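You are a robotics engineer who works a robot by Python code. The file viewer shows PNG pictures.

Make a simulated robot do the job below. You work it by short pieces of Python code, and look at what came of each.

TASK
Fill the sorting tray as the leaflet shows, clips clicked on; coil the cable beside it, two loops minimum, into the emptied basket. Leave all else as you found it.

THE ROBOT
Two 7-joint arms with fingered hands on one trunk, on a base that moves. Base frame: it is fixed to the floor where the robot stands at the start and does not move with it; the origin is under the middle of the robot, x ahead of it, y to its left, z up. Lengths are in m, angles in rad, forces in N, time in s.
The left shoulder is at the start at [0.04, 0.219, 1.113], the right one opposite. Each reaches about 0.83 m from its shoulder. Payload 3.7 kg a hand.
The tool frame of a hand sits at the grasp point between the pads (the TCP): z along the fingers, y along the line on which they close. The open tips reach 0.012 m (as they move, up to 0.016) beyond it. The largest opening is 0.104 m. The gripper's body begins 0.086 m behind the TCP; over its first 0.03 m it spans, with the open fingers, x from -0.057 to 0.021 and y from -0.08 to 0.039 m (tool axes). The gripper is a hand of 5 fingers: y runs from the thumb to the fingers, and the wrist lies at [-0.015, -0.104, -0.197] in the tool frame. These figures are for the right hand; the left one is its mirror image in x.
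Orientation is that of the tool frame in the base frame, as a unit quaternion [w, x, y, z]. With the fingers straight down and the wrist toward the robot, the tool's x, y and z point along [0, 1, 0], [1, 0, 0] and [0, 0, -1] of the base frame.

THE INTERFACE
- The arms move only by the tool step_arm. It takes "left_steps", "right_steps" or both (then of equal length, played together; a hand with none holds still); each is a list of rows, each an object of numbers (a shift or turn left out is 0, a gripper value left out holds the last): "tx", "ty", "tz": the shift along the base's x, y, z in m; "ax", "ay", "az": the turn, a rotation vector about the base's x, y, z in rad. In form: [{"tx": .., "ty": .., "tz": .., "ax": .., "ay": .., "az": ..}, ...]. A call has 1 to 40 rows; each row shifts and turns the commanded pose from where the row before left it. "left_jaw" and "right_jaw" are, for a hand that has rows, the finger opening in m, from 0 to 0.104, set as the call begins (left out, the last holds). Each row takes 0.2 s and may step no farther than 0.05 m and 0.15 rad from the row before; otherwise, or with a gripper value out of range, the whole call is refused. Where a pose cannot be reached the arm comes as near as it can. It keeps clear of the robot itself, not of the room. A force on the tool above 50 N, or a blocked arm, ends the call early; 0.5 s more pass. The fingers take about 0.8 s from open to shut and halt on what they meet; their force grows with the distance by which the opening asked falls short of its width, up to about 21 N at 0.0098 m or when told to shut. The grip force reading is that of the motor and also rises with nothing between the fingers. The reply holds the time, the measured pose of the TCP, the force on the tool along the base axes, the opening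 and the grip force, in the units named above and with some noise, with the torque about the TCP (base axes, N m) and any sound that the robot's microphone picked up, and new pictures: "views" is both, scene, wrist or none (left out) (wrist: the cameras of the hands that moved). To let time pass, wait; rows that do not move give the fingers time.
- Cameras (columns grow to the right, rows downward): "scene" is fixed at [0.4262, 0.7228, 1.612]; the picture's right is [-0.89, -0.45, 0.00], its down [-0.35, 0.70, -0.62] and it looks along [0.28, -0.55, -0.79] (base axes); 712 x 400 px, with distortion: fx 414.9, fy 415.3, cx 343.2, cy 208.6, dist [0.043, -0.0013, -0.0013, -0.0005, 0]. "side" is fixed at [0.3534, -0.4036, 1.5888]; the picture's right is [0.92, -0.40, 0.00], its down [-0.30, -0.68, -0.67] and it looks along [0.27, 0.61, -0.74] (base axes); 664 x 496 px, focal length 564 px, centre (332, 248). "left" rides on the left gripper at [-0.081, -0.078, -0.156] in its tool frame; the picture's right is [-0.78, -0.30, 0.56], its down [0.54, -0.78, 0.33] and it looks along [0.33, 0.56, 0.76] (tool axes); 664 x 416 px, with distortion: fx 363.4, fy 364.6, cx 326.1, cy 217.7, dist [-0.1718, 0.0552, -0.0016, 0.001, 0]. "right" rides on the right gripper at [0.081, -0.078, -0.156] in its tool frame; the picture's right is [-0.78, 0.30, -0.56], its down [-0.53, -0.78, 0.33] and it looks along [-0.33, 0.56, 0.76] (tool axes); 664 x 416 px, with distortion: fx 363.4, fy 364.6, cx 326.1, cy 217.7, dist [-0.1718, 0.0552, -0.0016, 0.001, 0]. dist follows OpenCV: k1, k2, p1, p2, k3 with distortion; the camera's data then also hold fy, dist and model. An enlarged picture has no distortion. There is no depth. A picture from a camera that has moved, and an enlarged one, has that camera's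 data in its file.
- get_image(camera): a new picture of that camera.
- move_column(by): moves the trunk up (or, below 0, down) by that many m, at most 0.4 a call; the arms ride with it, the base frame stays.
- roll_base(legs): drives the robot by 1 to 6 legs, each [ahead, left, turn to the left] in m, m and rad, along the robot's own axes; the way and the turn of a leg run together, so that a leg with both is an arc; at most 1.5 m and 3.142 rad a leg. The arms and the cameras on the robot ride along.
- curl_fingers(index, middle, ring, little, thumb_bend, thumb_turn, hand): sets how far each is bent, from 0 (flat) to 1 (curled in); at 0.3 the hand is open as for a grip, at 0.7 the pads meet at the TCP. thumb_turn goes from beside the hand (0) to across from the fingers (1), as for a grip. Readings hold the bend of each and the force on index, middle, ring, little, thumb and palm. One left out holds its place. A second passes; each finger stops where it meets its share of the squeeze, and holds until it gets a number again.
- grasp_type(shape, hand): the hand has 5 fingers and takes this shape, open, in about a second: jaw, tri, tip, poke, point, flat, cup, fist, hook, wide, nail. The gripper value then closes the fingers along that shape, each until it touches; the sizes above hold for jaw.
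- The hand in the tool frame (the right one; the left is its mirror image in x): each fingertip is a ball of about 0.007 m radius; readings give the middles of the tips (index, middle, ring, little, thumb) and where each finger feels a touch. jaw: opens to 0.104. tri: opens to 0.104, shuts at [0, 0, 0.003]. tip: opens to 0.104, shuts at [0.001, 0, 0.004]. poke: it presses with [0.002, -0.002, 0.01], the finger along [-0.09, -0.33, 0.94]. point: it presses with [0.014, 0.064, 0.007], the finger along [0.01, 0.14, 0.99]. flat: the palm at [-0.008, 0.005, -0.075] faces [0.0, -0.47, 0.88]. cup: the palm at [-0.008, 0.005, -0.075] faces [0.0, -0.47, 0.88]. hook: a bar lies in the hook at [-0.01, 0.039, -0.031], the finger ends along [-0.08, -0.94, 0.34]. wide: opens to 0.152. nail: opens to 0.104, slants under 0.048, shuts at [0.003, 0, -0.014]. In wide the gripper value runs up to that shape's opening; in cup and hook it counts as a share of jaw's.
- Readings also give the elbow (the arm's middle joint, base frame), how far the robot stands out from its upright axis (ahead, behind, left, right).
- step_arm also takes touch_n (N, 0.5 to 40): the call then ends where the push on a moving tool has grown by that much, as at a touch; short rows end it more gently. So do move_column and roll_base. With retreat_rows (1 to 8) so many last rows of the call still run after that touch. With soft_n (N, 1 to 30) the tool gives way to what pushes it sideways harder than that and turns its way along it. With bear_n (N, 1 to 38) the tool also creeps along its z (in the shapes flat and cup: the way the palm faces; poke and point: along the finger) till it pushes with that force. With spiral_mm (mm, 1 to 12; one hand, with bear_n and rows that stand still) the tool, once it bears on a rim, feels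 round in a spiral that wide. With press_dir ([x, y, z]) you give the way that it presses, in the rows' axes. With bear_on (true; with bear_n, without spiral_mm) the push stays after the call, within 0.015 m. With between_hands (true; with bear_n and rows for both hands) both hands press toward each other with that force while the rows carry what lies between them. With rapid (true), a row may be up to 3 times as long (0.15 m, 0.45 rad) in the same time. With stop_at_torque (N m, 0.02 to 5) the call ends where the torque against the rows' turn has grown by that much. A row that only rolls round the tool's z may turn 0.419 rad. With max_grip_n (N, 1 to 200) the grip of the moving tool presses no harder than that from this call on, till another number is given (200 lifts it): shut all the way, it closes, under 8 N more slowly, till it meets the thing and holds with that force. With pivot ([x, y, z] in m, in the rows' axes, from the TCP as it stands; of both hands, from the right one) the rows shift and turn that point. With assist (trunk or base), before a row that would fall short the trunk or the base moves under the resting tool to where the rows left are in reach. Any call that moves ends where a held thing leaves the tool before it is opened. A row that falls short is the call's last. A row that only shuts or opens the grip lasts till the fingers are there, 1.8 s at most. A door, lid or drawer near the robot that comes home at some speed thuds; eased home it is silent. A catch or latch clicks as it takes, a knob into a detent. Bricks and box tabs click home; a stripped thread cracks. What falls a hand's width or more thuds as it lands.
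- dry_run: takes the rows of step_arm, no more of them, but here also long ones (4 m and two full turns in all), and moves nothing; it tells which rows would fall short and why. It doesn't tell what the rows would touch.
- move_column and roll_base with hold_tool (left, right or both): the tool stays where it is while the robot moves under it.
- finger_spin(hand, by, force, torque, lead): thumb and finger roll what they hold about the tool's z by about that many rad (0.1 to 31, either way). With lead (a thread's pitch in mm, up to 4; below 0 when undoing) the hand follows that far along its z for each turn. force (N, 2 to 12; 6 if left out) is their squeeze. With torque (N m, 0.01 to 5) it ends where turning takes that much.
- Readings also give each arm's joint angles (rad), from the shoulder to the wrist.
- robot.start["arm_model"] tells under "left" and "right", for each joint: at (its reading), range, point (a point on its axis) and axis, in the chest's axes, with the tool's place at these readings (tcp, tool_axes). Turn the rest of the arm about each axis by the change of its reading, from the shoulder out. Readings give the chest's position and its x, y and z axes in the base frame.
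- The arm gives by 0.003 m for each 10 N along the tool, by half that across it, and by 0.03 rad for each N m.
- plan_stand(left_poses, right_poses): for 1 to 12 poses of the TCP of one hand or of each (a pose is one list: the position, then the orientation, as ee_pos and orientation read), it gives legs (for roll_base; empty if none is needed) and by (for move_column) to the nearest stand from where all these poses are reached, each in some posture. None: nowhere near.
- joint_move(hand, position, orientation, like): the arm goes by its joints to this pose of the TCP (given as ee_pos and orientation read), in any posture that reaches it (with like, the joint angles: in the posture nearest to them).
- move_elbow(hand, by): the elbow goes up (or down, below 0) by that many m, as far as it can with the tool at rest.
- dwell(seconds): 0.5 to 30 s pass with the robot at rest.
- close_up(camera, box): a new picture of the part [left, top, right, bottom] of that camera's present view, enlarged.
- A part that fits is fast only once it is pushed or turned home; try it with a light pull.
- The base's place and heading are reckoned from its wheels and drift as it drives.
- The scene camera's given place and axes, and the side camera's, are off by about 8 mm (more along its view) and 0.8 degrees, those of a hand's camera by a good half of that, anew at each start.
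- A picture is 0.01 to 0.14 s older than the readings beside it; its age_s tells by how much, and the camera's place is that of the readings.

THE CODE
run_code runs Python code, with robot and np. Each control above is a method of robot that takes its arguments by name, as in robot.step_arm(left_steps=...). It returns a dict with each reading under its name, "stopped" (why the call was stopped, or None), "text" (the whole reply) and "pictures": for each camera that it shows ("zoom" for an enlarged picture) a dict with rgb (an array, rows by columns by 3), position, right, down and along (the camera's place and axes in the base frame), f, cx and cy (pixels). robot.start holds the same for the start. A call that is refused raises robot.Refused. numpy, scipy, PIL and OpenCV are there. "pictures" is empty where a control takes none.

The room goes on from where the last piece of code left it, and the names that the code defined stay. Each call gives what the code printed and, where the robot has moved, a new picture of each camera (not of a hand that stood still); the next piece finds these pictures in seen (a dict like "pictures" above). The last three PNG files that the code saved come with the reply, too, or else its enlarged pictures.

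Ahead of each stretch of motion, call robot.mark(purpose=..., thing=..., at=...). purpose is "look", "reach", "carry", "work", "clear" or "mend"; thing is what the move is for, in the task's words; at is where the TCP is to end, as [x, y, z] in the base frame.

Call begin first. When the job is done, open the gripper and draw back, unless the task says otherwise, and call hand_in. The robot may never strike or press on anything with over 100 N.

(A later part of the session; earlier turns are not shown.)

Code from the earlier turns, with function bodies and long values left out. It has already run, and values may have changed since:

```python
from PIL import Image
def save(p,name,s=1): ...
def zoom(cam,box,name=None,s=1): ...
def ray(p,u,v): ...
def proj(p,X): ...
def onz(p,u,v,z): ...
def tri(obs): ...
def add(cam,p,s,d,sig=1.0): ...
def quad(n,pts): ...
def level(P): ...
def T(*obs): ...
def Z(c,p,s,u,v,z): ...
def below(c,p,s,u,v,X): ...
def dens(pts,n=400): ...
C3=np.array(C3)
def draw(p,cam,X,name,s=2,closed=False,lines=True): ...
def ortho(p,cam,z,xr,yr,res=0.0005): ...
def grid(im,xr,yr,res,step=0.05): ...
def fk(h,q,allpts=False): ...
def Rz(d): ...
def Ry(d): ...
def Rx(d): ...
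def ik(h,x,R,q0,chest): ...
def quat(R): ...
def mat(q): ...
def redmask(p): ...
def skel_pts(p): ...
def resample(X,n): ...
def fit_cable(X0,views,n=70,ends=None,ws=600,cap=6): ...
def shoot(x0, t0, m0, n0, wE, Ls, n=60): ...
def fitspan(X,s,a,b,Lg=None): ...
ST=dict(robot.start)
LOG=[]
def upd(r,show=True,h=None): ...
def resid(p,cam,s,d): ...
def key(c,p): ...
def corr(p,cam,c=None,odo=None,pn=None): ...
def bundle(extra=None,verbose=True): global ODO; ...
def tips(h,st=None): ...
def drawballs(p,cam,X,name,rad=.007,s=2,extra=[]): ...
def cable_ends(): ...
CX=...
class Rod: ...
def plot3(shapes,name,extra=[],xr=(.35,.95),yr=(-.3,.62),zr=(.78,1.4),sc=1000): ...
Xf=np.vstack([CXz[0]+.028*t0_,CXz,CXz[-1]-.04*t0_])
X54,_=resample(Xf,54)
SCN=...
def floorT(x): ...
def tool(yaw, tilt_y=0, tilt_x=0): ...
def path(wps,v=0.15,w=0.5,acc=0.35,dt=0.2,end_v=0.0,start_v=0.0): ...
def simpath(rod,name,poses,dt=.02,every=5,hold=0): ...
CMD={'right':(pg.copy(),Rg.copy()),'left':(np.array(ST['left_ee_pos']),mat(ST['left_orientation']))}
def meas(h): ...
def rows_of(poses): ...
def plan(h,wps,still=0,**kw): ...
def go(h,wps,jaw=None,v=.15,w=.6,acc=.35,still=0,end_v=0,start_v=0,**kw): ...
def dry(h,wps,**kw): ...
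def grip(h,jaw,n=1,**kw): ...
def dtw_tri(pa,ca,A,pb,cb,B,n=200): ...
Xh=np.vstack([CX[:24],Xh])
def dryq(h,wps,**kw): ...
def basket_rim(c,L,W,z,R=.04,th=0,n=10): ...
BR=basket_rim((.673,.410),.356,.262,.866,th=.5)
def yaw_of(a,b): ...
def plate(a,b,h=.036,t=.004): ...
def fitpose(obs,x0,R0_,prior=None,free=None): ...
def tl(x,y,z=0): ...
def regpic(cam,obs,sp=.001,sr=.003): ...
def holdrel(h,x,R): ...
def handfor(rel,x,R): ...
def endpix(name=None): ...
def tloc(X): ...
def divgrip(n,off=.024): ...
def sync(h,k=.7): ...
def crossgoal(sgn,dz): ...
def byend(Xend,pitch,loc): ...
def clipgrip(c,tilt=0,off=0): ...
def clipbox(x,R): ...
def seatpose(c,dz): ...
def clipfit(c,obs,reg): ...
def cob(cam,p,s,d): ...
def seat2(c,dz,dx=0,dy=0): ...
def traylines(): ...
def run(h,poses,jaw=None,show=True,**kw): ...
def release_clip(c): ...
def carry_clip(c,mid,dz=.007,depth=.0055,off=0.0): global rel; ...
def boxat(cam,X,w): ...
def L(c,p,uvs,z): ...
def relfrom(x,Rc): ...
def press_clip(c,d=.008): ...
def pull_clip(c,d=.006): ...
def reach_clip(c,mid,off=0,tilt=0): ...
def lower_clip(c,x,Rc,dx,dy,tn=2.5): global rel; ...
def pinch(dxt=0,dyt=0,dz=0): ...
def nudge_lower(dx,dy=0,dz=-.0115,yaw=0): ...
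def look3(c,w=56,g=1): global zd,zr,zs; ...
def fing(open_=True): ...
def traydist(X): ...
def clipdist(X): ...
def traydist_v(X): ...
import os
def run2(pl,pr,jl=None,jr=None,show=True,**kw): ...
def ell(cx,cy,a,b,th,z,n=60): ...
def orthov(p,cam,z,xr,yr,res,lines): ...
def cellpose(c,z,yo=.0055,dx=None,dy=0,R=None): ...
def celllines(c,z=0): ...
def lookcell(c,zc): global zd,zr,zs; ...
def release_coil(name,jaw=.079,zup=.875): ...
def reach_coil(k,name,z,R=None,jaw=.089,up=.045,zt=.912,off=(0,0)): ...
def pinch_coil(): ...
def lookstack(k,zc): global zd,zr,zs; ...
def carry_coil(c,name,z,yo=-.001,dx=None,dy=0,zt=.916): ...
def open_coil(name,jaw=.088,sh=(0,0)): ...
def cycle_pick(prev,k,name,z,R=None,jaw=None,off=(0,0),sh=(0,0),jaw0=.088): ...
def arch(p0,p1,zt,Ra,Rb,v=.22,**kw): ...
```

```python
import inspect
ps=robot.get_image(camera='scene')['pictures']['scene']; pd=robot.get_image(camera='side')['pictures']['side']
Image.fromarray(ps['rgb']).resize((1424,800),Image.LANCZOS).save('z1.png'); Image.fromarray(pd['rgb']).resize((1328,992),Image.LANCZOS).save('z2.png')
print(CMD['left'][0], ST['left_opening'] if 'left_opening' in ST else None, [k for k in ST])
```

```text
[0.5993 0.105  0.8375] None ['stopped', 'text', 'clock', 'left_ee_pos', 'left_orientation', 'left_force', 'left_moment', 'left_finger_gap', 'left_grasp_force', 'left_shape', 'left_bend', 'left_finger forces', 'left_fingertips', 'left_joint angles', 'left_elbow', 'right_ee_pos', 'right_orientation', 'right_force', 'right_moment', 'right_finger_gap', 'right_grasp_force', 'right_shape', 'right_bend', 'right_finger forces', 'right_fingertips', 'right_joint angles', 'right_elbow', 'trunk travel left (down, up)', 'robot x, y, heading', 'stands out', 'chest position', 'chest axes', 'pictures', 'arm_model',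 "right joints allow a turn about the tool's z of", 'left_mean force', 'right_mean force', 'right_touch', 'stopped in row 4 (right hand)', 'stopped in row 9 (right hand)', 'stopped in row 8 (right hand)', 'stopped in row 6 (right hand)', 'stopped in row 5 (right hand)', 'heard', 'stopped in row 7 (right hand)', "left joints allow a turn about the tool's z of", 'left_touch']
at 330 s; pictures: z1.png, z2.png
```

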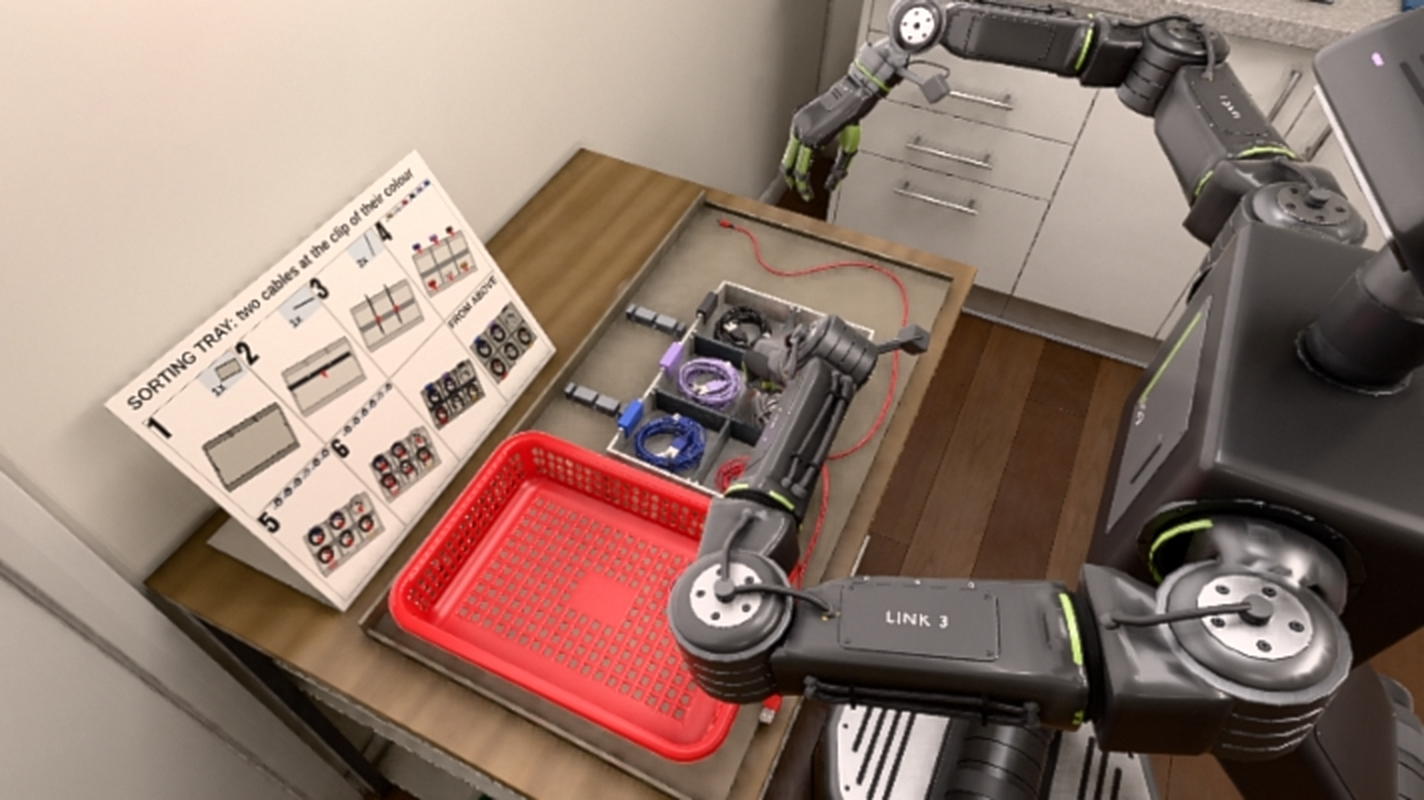

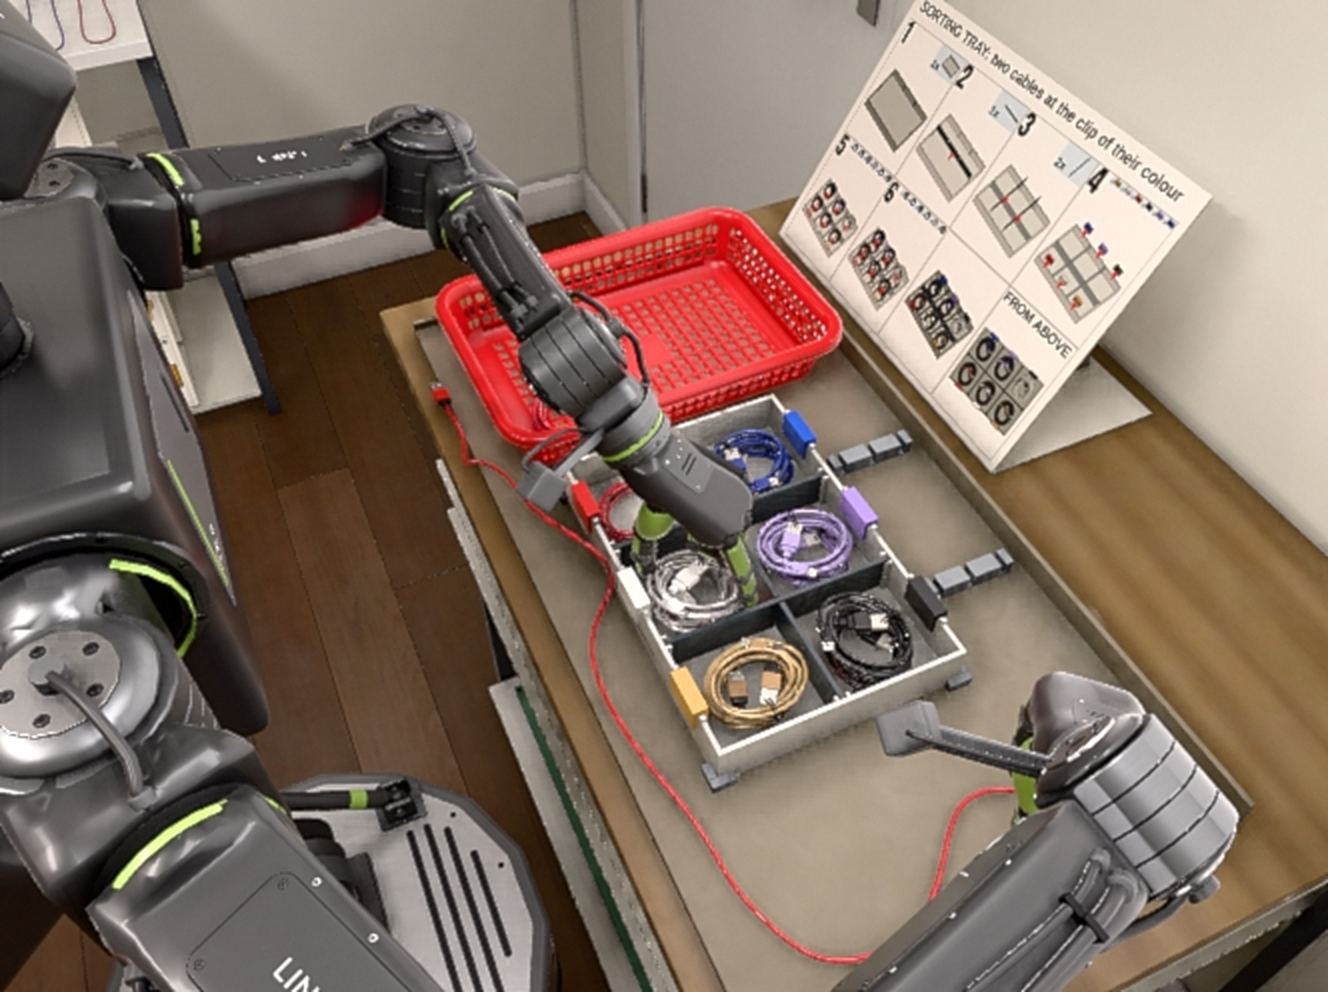

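```python
print(cycle_pick('second white coiled cable','d','second red coiled cable',.8225,sh=(-.001,.001),jaw0=.089))
```

```text
left t 331.1 pos [0.5986, 0.1055, 0.8404] rpy [ -0.1   0.1 -45.1] F [-0.4, 0.3, -0.7] M [0.0, -0.01, 0.01] gap 0.089 g 0.0 [0.2, 0.0, 0.0, 0.0, 0.3, 0.1] q [ 1.34  0.37 -1.55  1.9   0.87 -1.12  0.85]
  | left joints allow a turn about the tool's z of: [3.316, -2.443]
   err mm [ 0.3 -0.5  0.9] deg [ 0.06  0.15 -0.08]
left t 334.8 pos [0.5828, 0.3595, 0.8256] rpy [ -0.1   0.  -45.1] F [1.2, 0.1, -0.5] M [-0.01, -0.02, 0.01] gap 0.0887 g 0.1 [0.1, 0.0, 0.0, 0.0, 0.1, 0.0] q [ 1.26  1.18 -1.52  2.14  1.18 -0.8   0.26]
  | left joints allow a turn about the tool's z of: [3.316, -2.443]
   err mm [ 0.3 -1.5  3.1] deg [-0.04  0.11 -0.08]
left t 337.4 pos [0.5846, 0.36, 0.8258] rpy [ -0.1   0.  -45.1] F [-0.4, 1.5, 2.3] M [0.04, 0.04, -0.01] gap 0.0656 g 8.1 [6.9, 0.0, 0.0, 0.1, 7.4, 0.1] q [ 1.26  1.18 -1.52  2.14  1.18 -0.8   0.26]
  | left joints allow a turn about the tool's z of: [3.316, -2.443]
   err mm [ 2.1 -1.   3.3] deg [-0.04  0.11 -0.08]
[-0.0006, 0.0396, 0.0036] [-0.0004, -0.0391, 0.0033] [[0.0, 0.0359, 0.0045], None, None, None, [-0.0001, -0.0345, 0.0031]]
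Traceback (most recent call last):
  File "code169", line 2, in <module>
    print(cycle_pick('second white coiled cable','d','second red coiled cable',.8225,sh=(-.001,.001),jaw0=.089))
          ~~~~~~~~~~^^^^^^^^^^^^^^^^^^^^^^^^^^^^^^^^^^^^^^^^^^^^^^^^^^^^^^^^^^^^^^^^^^^^^^^^^^^^^^^^^^^^^^^^^^^
  File "code150", line 9, in cycle_pick
    pinch_coil(); lookstack(k,z-.003); return True
                  ~~~~~~~~~^^^^^^^^^^
  File "code146", line 11, in lookstack
    X=np.array([*COIL[k][:2],zc]); zr=robot.get_image(camera='left')['pictures']['left']; zs=zoom('scene',boxat('scene',X,130)); zd=zoom('side',boxat('side',X,100))
                                                                                                          ~~~~~^^^^^^^^^^^^^^^
  File "code91", line 11, in boxat
    p=ps[cam]; uv=proj(corr(p,cam),X)[0]; H,W=p['rgb'].shape[:2]; h=w*H/W
      ~~^^^^^
KeyError: 'scene'
at 337 s; pictures: scene, left, side
```

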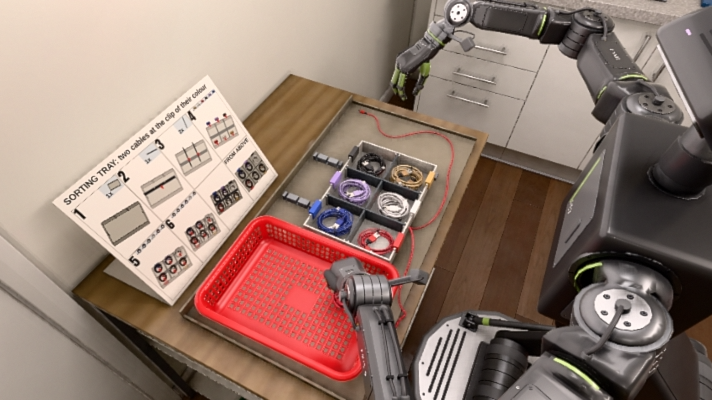

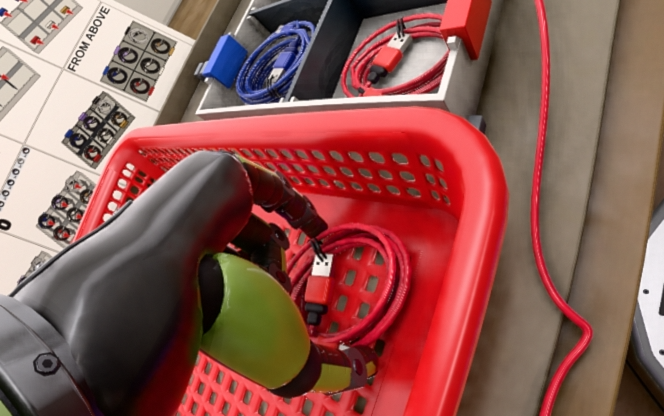

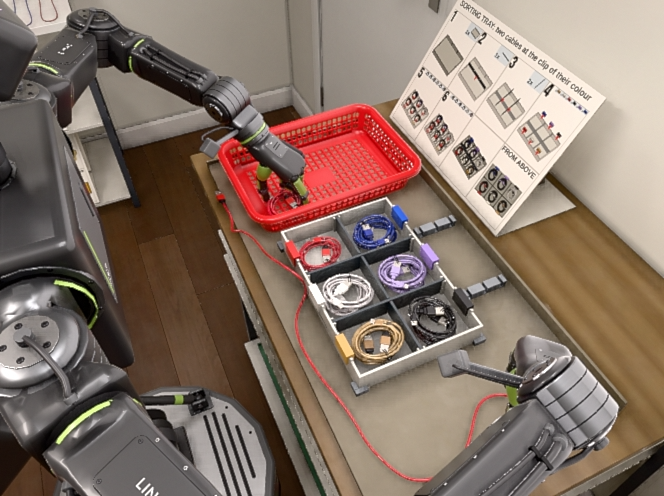

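```python
ps={'scene':seen['scene'],'side':seen['side']}
lookstack('d',.8195)
```

```text
at 337 s; pictures: z1.png, z2.png
```

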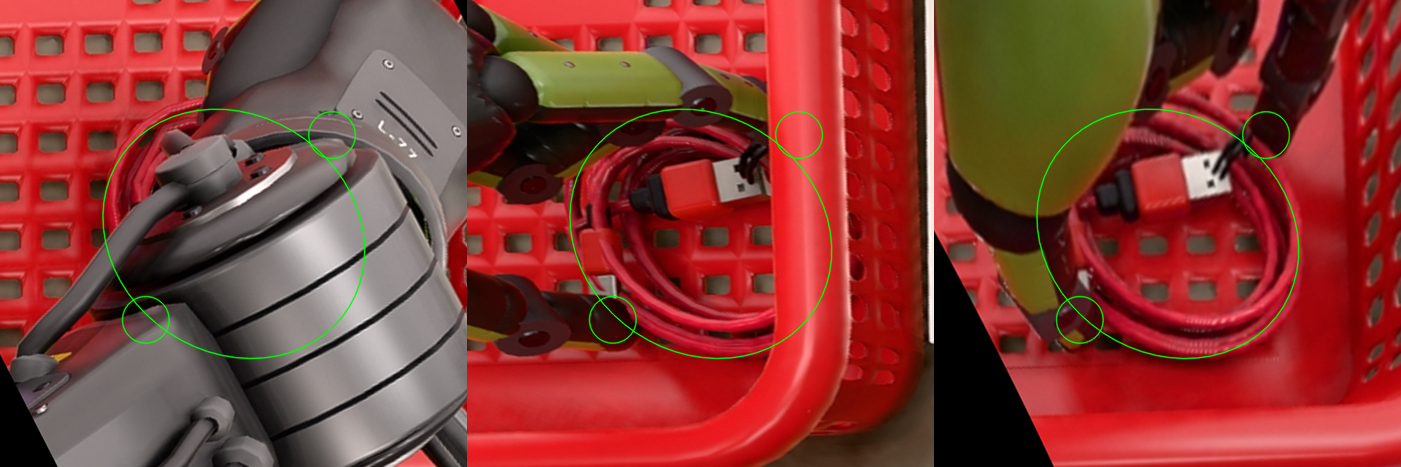

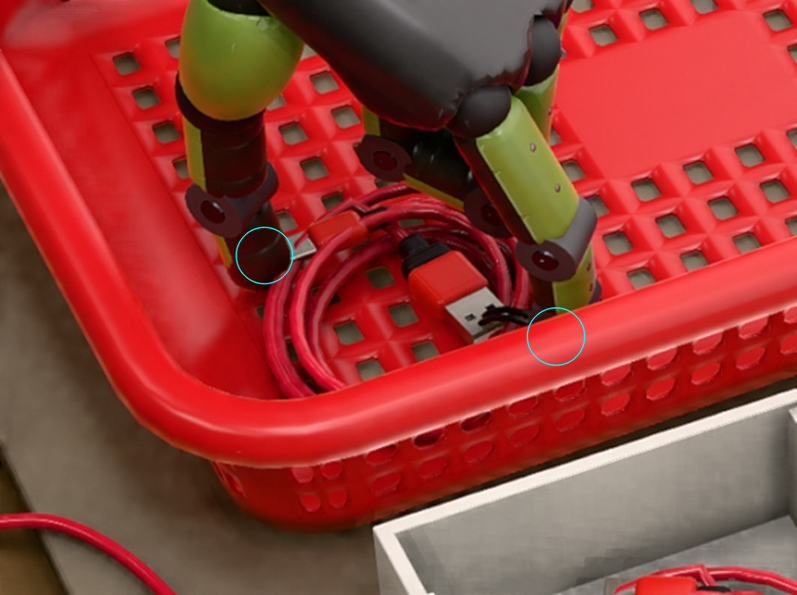

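```python
r=carry_coil('red','second red coiled cable',.8375,yo=-.0005,dx=.0008,dy=.001,zt=.912); lookcell('red',.833)
```

```text
left t 340.3 pos [0.599, 0.2103, 0.8388] rpy [ -0.1  -0.1 -45.1] F [0.5, 0.8, 1.4] M [0.02, 0.04, 0.0] gap 0.0656 g 8.1 [7.3, 0.1, 0.0, 0.0, 7.6, 0.1] q [ 1.31  0.7  -1.52  2.07  0.95 -1.03  0.69]
  | left joints allow a turn about the tool's z of: [3.491, -2.269]
   err mm [ 0.3 -1.   1.3] deg [-0.15  0.06 -0.08]
[-0.0006, 0.0396, 0.0036] [-0.0004, -0.0391, 0.0033]
at 340 s; pictures: scene, left, side, z1.png, z2.png, z3.png
```

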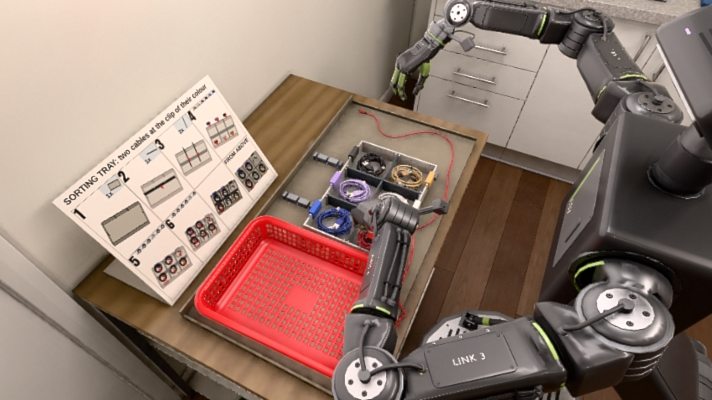

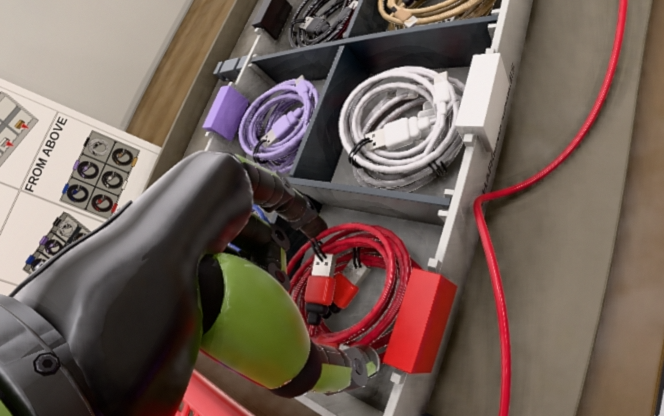

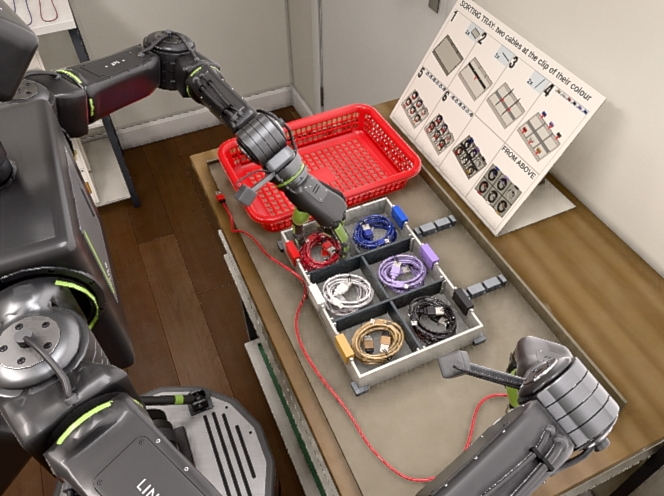

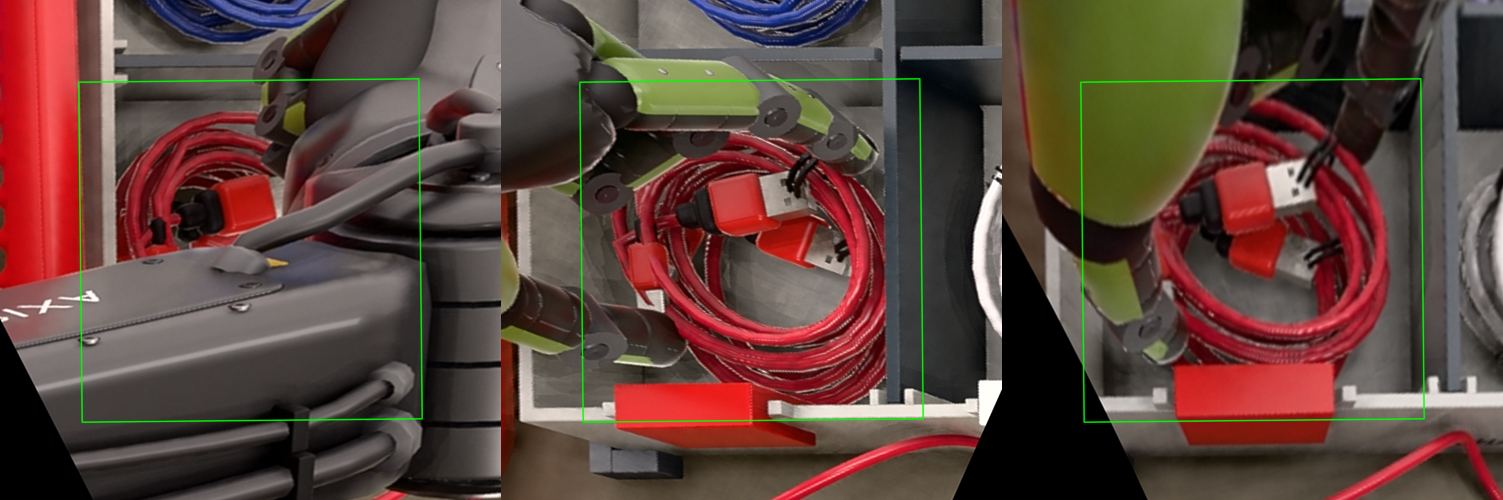

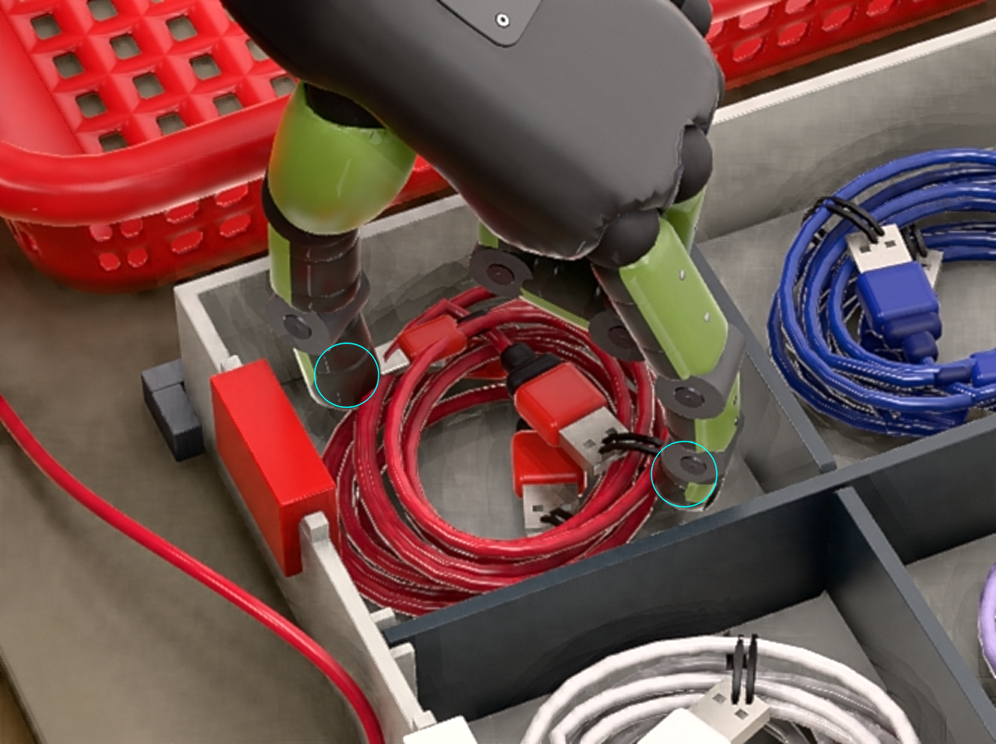

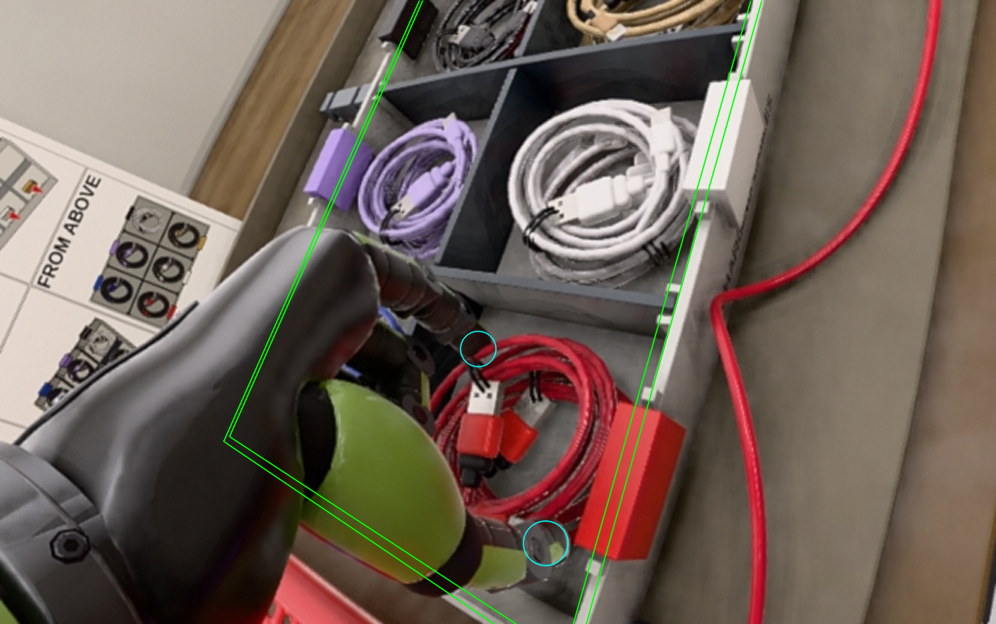

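```python
import time
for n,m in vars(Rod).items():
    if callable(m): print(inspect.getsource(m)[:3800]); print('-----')
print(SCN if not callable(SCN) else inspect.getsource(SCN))
import os; print(os.cpu_count())
```

```text
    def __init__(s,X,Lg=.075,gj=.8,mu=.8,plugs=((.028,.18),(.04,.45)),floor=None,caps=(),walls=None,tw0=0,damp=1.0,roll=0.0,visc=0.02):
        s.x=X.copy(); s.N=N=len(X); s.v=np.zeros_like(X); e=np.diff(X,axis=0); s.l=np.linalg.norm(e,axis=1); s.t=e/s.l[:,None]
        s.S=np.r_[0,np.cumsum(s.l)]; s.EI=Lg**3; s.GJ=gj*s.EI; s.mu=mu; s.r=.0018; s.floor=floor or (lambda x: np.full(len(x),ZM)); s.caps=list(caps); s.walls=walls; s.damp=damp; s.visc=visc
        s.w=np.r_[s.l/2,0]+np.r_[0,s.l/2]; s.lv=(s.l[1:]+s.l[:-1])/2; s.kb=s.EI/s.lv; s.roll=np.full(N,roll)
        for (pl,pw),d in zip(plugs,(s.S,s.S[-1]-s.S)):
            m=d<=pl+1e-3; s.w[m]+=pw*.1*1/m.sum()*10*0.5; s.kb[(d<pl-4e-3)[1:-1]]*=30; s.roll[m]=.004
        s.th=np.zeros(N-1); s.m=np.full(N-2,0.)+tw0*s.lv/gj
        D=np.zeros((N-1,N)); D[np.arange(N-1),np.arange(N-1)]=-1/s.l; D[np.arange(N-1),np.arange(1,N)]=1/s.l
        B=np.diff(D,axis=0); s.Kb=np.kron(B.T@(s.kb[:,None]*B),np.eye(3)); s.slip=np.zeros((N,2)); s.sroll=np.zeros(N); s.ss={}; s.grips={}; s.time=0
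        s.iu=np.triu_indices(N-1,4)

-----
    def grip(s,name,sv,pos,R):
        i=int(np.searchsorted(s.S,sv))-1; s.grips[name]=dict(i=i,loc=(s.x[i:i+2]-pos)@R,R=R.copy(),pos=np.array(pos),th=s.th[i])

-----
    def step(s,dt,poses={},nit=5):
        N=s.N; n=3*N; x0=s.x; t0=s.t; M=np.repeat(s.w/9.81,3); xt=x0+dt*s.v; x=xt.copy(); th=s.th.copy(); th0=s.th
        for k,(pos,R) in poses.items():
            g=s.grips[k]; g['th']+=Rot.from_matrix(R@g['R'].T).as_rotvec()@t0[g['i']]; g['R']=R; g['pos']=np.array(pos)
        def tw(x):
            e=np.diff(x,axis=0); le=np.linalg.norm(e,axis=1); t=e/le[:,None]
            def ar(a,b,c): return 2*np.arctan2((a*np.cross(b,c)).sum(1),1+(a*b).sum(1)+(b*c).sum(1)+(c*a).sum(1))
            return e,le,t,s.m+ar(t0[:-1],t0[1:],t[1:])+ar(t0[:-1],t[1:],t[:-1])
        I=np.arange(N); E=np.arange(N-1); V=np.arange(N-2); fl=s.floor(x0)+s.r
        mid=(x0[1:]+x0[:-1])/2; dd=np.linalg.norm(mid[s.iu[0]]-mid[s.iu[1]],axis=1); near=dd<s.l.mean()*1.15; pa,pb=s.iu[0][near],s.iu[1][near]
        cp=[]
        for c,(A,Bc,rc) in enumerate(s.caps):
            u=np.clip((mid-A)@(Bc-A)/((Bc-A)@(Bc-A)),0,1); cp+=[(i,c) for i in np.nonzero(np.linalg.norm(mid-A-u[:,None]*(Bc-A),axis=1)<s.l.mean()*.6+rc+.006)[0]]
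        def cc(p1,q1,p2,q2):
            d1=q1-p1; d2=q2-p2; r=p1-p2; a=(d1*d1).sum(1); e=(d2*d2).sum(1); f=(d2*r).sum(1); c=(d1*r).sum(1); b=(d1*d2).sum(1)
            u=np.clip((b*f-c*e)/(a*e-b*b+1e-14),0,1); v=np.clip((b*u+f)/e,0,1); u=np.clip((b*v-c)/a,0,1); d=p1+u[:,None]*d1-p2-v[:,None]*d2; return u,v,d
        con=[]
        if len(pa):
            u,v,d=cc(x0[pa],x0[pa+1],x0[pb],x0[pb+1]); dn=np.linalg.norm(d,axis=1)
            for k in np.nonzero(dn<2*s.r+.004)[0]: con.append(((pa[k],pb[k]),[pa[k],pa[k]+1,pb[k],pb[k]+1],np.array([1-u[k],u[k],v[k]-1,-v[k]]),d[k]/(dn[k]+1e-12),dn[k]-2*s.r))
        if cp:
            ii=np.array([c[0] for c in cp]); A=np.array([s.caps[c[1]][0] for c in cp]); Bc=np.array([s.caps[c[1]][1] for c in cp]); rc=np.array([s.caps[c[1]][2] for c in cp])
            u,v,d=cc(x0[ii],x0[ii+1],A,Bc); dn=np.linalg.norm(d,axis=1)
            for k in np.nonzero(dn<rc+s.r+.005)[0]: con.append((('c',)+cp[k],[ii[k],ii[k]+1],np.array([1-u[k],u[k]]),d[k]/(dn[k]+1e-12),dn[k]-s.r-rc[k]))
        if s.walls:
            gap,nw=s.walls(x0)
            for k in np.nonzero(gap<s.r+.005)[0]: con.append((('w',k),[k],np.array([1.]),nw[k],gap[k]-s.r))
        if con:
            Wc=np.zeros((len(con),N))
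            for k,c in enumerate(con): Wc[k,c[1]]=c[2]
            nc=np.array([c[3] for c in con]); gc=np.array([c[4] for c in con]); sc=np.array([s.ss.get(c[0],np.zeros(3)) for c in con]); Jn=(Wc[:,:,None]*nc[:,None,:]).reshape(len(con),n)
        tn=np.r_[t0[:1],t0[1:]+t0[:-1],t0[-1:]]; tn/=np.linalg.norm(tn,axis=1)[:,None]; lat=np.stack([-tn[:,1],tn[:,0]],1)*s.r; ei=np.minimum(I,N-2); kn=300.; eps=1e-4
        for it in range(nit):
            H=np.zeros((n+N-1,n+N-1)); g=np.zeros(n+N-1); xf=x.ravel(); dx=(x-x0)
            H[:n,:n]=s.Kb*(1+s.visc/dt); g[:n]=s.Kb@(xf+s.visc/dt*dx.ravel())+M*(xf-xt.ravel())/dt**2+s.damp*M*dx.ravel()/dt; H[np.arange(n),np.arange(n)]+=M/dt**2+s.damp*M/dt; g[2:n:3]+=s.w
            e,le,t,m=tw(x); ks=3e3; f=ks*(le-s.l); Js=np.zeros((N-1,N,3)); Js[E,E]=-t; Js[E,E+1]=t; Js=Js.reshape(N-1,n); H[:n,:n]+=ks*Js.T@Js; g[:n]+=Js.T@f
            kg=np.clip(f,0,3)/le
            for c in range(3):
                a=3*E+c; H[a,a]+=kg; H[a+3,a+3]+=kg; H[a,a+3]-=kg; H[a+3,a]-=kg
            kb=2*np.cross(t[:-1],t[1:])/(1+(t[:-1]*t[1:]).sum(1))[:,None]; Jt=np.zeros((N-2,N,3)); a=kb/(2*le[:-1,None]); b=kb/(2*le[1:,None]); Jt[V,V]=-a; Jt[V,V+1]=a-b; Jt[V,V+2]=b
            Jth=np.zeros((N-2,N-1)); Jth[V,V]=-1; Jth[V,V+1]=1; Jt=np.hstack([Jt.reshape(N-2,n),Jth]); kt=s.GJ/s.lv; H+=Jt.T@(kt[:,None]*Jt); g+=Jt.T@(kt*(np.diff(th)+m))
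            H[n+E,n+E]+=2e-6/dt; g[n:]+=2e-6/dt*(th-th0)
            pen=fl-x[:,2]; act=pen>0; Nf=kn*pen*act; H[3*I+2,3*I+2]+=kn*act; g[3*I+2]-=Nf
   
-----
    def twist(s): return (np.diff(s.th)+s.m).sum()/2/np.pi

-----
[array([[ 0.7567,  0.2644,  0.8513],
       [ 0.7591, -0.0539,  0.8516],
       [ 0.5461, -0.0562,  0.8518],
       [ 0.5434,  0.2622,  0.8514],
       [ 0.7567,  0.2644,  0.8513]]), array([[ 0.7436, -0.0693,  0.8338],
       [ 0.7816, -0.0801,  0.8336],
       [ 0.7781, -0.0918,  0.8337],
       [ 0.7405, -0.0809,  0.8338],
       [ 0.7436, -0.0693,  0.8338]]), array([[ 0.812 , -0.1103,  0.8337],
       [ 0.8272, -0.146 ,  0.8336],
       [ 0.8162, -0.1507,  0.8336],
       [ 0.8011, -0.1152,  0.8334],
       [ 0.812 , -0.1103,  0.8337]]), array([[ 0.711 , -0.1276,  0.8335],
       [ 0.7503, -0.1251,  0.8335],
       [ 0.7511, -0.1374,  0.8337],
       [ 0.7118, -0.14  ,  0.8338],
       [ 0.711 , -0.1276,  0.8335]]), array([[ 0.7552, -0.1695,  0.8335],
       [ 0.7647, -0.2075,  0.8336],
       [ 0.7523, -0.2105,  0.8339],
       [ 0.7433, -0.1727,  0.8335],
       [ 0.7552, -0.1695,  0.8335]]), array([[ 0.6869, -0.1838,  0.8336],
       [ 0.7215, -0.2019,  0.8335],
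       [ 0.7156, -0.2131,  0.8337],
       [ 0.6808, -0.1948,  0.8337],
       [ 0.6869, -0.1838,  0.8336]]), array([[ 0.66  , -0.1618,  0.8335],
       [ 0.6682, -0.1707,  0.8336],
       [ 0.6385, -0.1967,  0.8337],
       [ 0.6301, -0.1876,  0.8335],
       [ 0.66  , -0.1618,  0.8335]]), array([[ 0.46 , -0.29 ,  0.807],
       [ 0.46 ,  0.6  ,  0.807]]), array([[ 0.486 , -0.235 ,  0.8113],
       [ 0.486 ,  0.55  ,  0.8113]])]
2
at 340 s; pictures: none, as the robot has not moved
```

```python
zA=zoom('scene',[340,85,480,215],'z1.png',1.6); zB=zoom('side',[195,170,345,330],'z2.png',1.6); zC=robot.get_image(camera='right')['pictures']['right']; save(zC,'z3.png',2)
```

```text
at 340 s; pictures: z1.png, z2.png, z3.png
```

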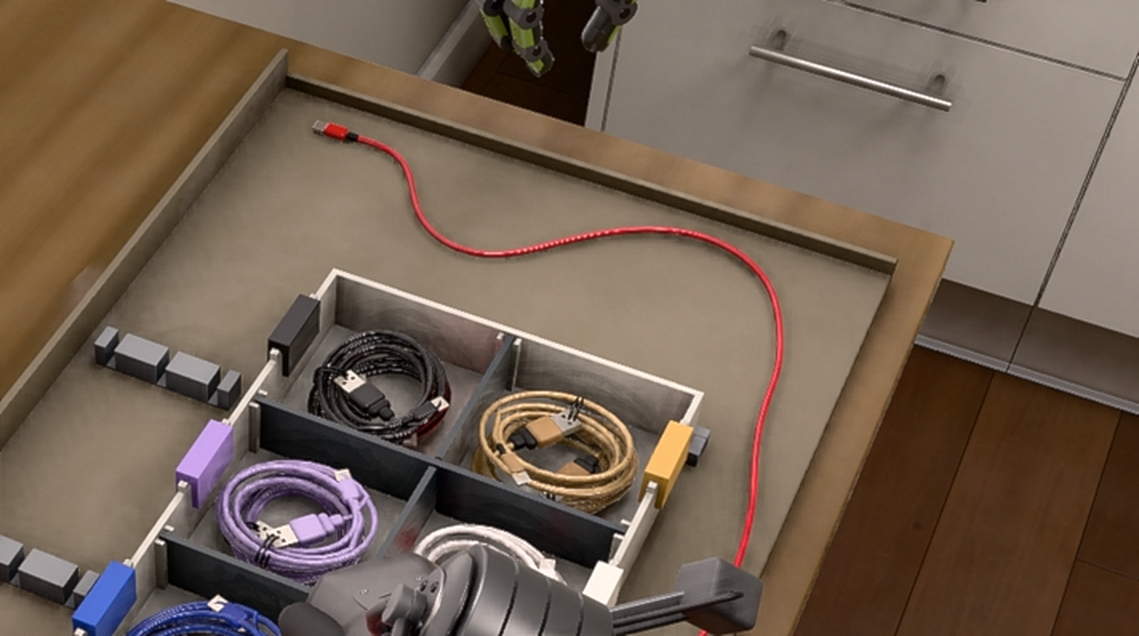

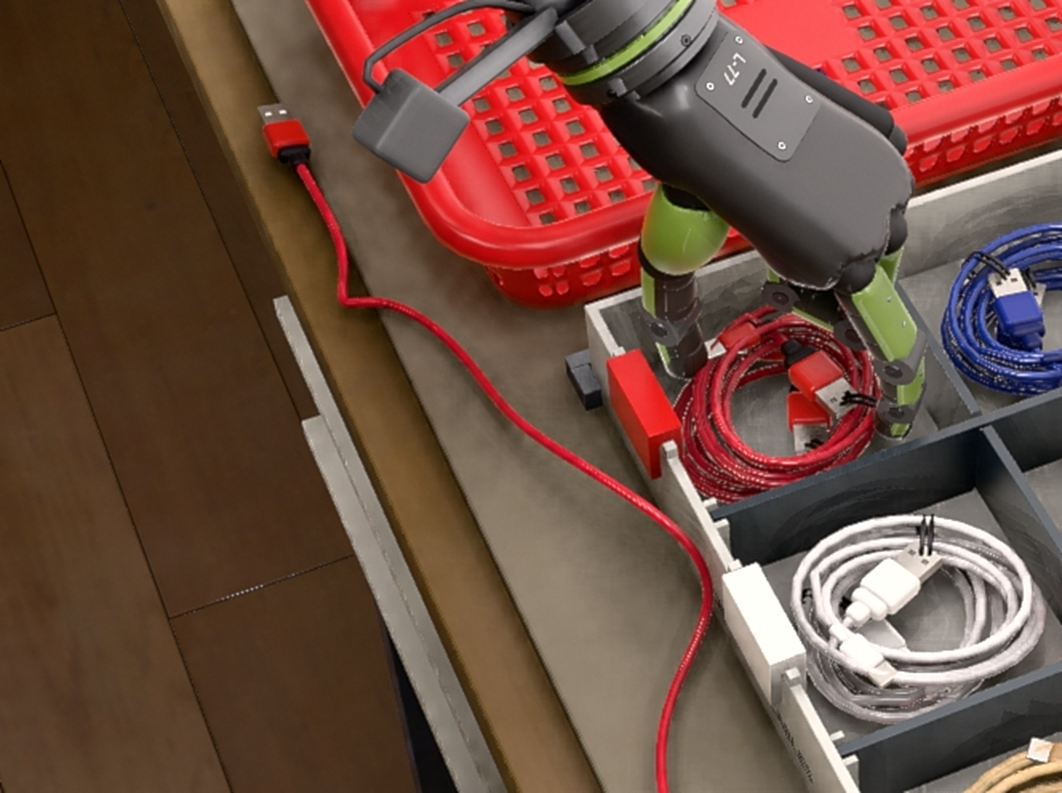

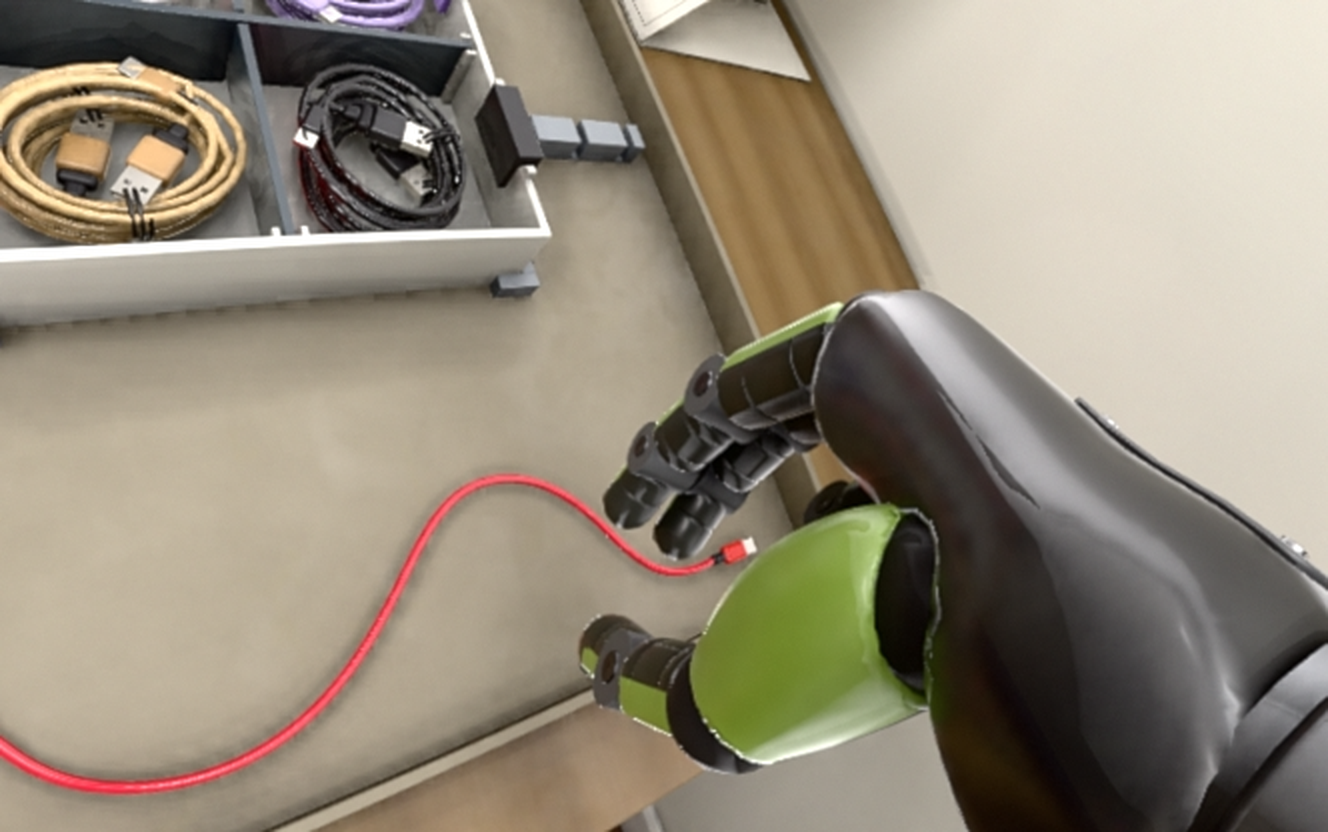

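```python
im=plot3([C3,CX,Xf,X54,Xh],None,extra=SCN[:1]+SCN[-2:]+[BR],zr=(.78,1.25))
Image.fromarray(im).save('z1.png')
for n in ['C3','C3b','CX','tC','CXz','Xf','X54','Xh','FA']:
    X=globals()[n]; print(n,X[0].round(3),X[-1].round(3),resample(X,10)[1].round(3),X[:,2].max().round(3))
s0=robot.start['pictures']; print(s0.keys())
Image.fromarray(s0['scene']['rgb'][60:400,150:560]).resize((1230,1020),Image.LANCZOS).save('z2.png')
print(type(LOG),len(LOG)); print(LOG[0] if isinstance(LOG[0],str) else list(LOG[0].keys())[:8] if isinstance(LOG[0],dict) else LOG[0])
```

```text
C3 [ 0.809 -0.199  0.818] [ 0.552 -0.093  0.815] 0.999 0.857
C3b [ 0.809 -0.199  0.818] [ 0.552 -0.093  0.815] 0.988 0.857
CX [ 0.813 -0.207  0.815] [ 0.554 -0.1    0.815] 0.99 0.859
tC [-0.999 -0.032  0.036] [-1.     0.018 -0.021] 11.55 0.393
CXz [ 0.813 -0.207  0.813] [ 0.554 -0.1    0.813] 0.992 0.859
Xf [ 0.841 -0.207  0.813] [ 0.514 -0.1    0.813] 1.06 0.859
X54 [ 0.841 -0.207  0.813] [ 0.514 -0.1    0.813] 1.055 0.859
Xh [ 0.813 -0.207  0.815] [0.501 0.152 1.19 ] 0.918 1.19
FA [0.009 0.018 0.004] [-0.     0.041 -0.033] 2.46 0.004
dict_keys(['scene', 'right', 'left', 'side'])
<class 'list'> 146
['stopped', 'text', 'clock', 'left_ee_pos', 'left_orientation', 'left_force', 'left_moment', 'left_finger_gap']
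at 340 s; pictures: z1.png, z2.png
```

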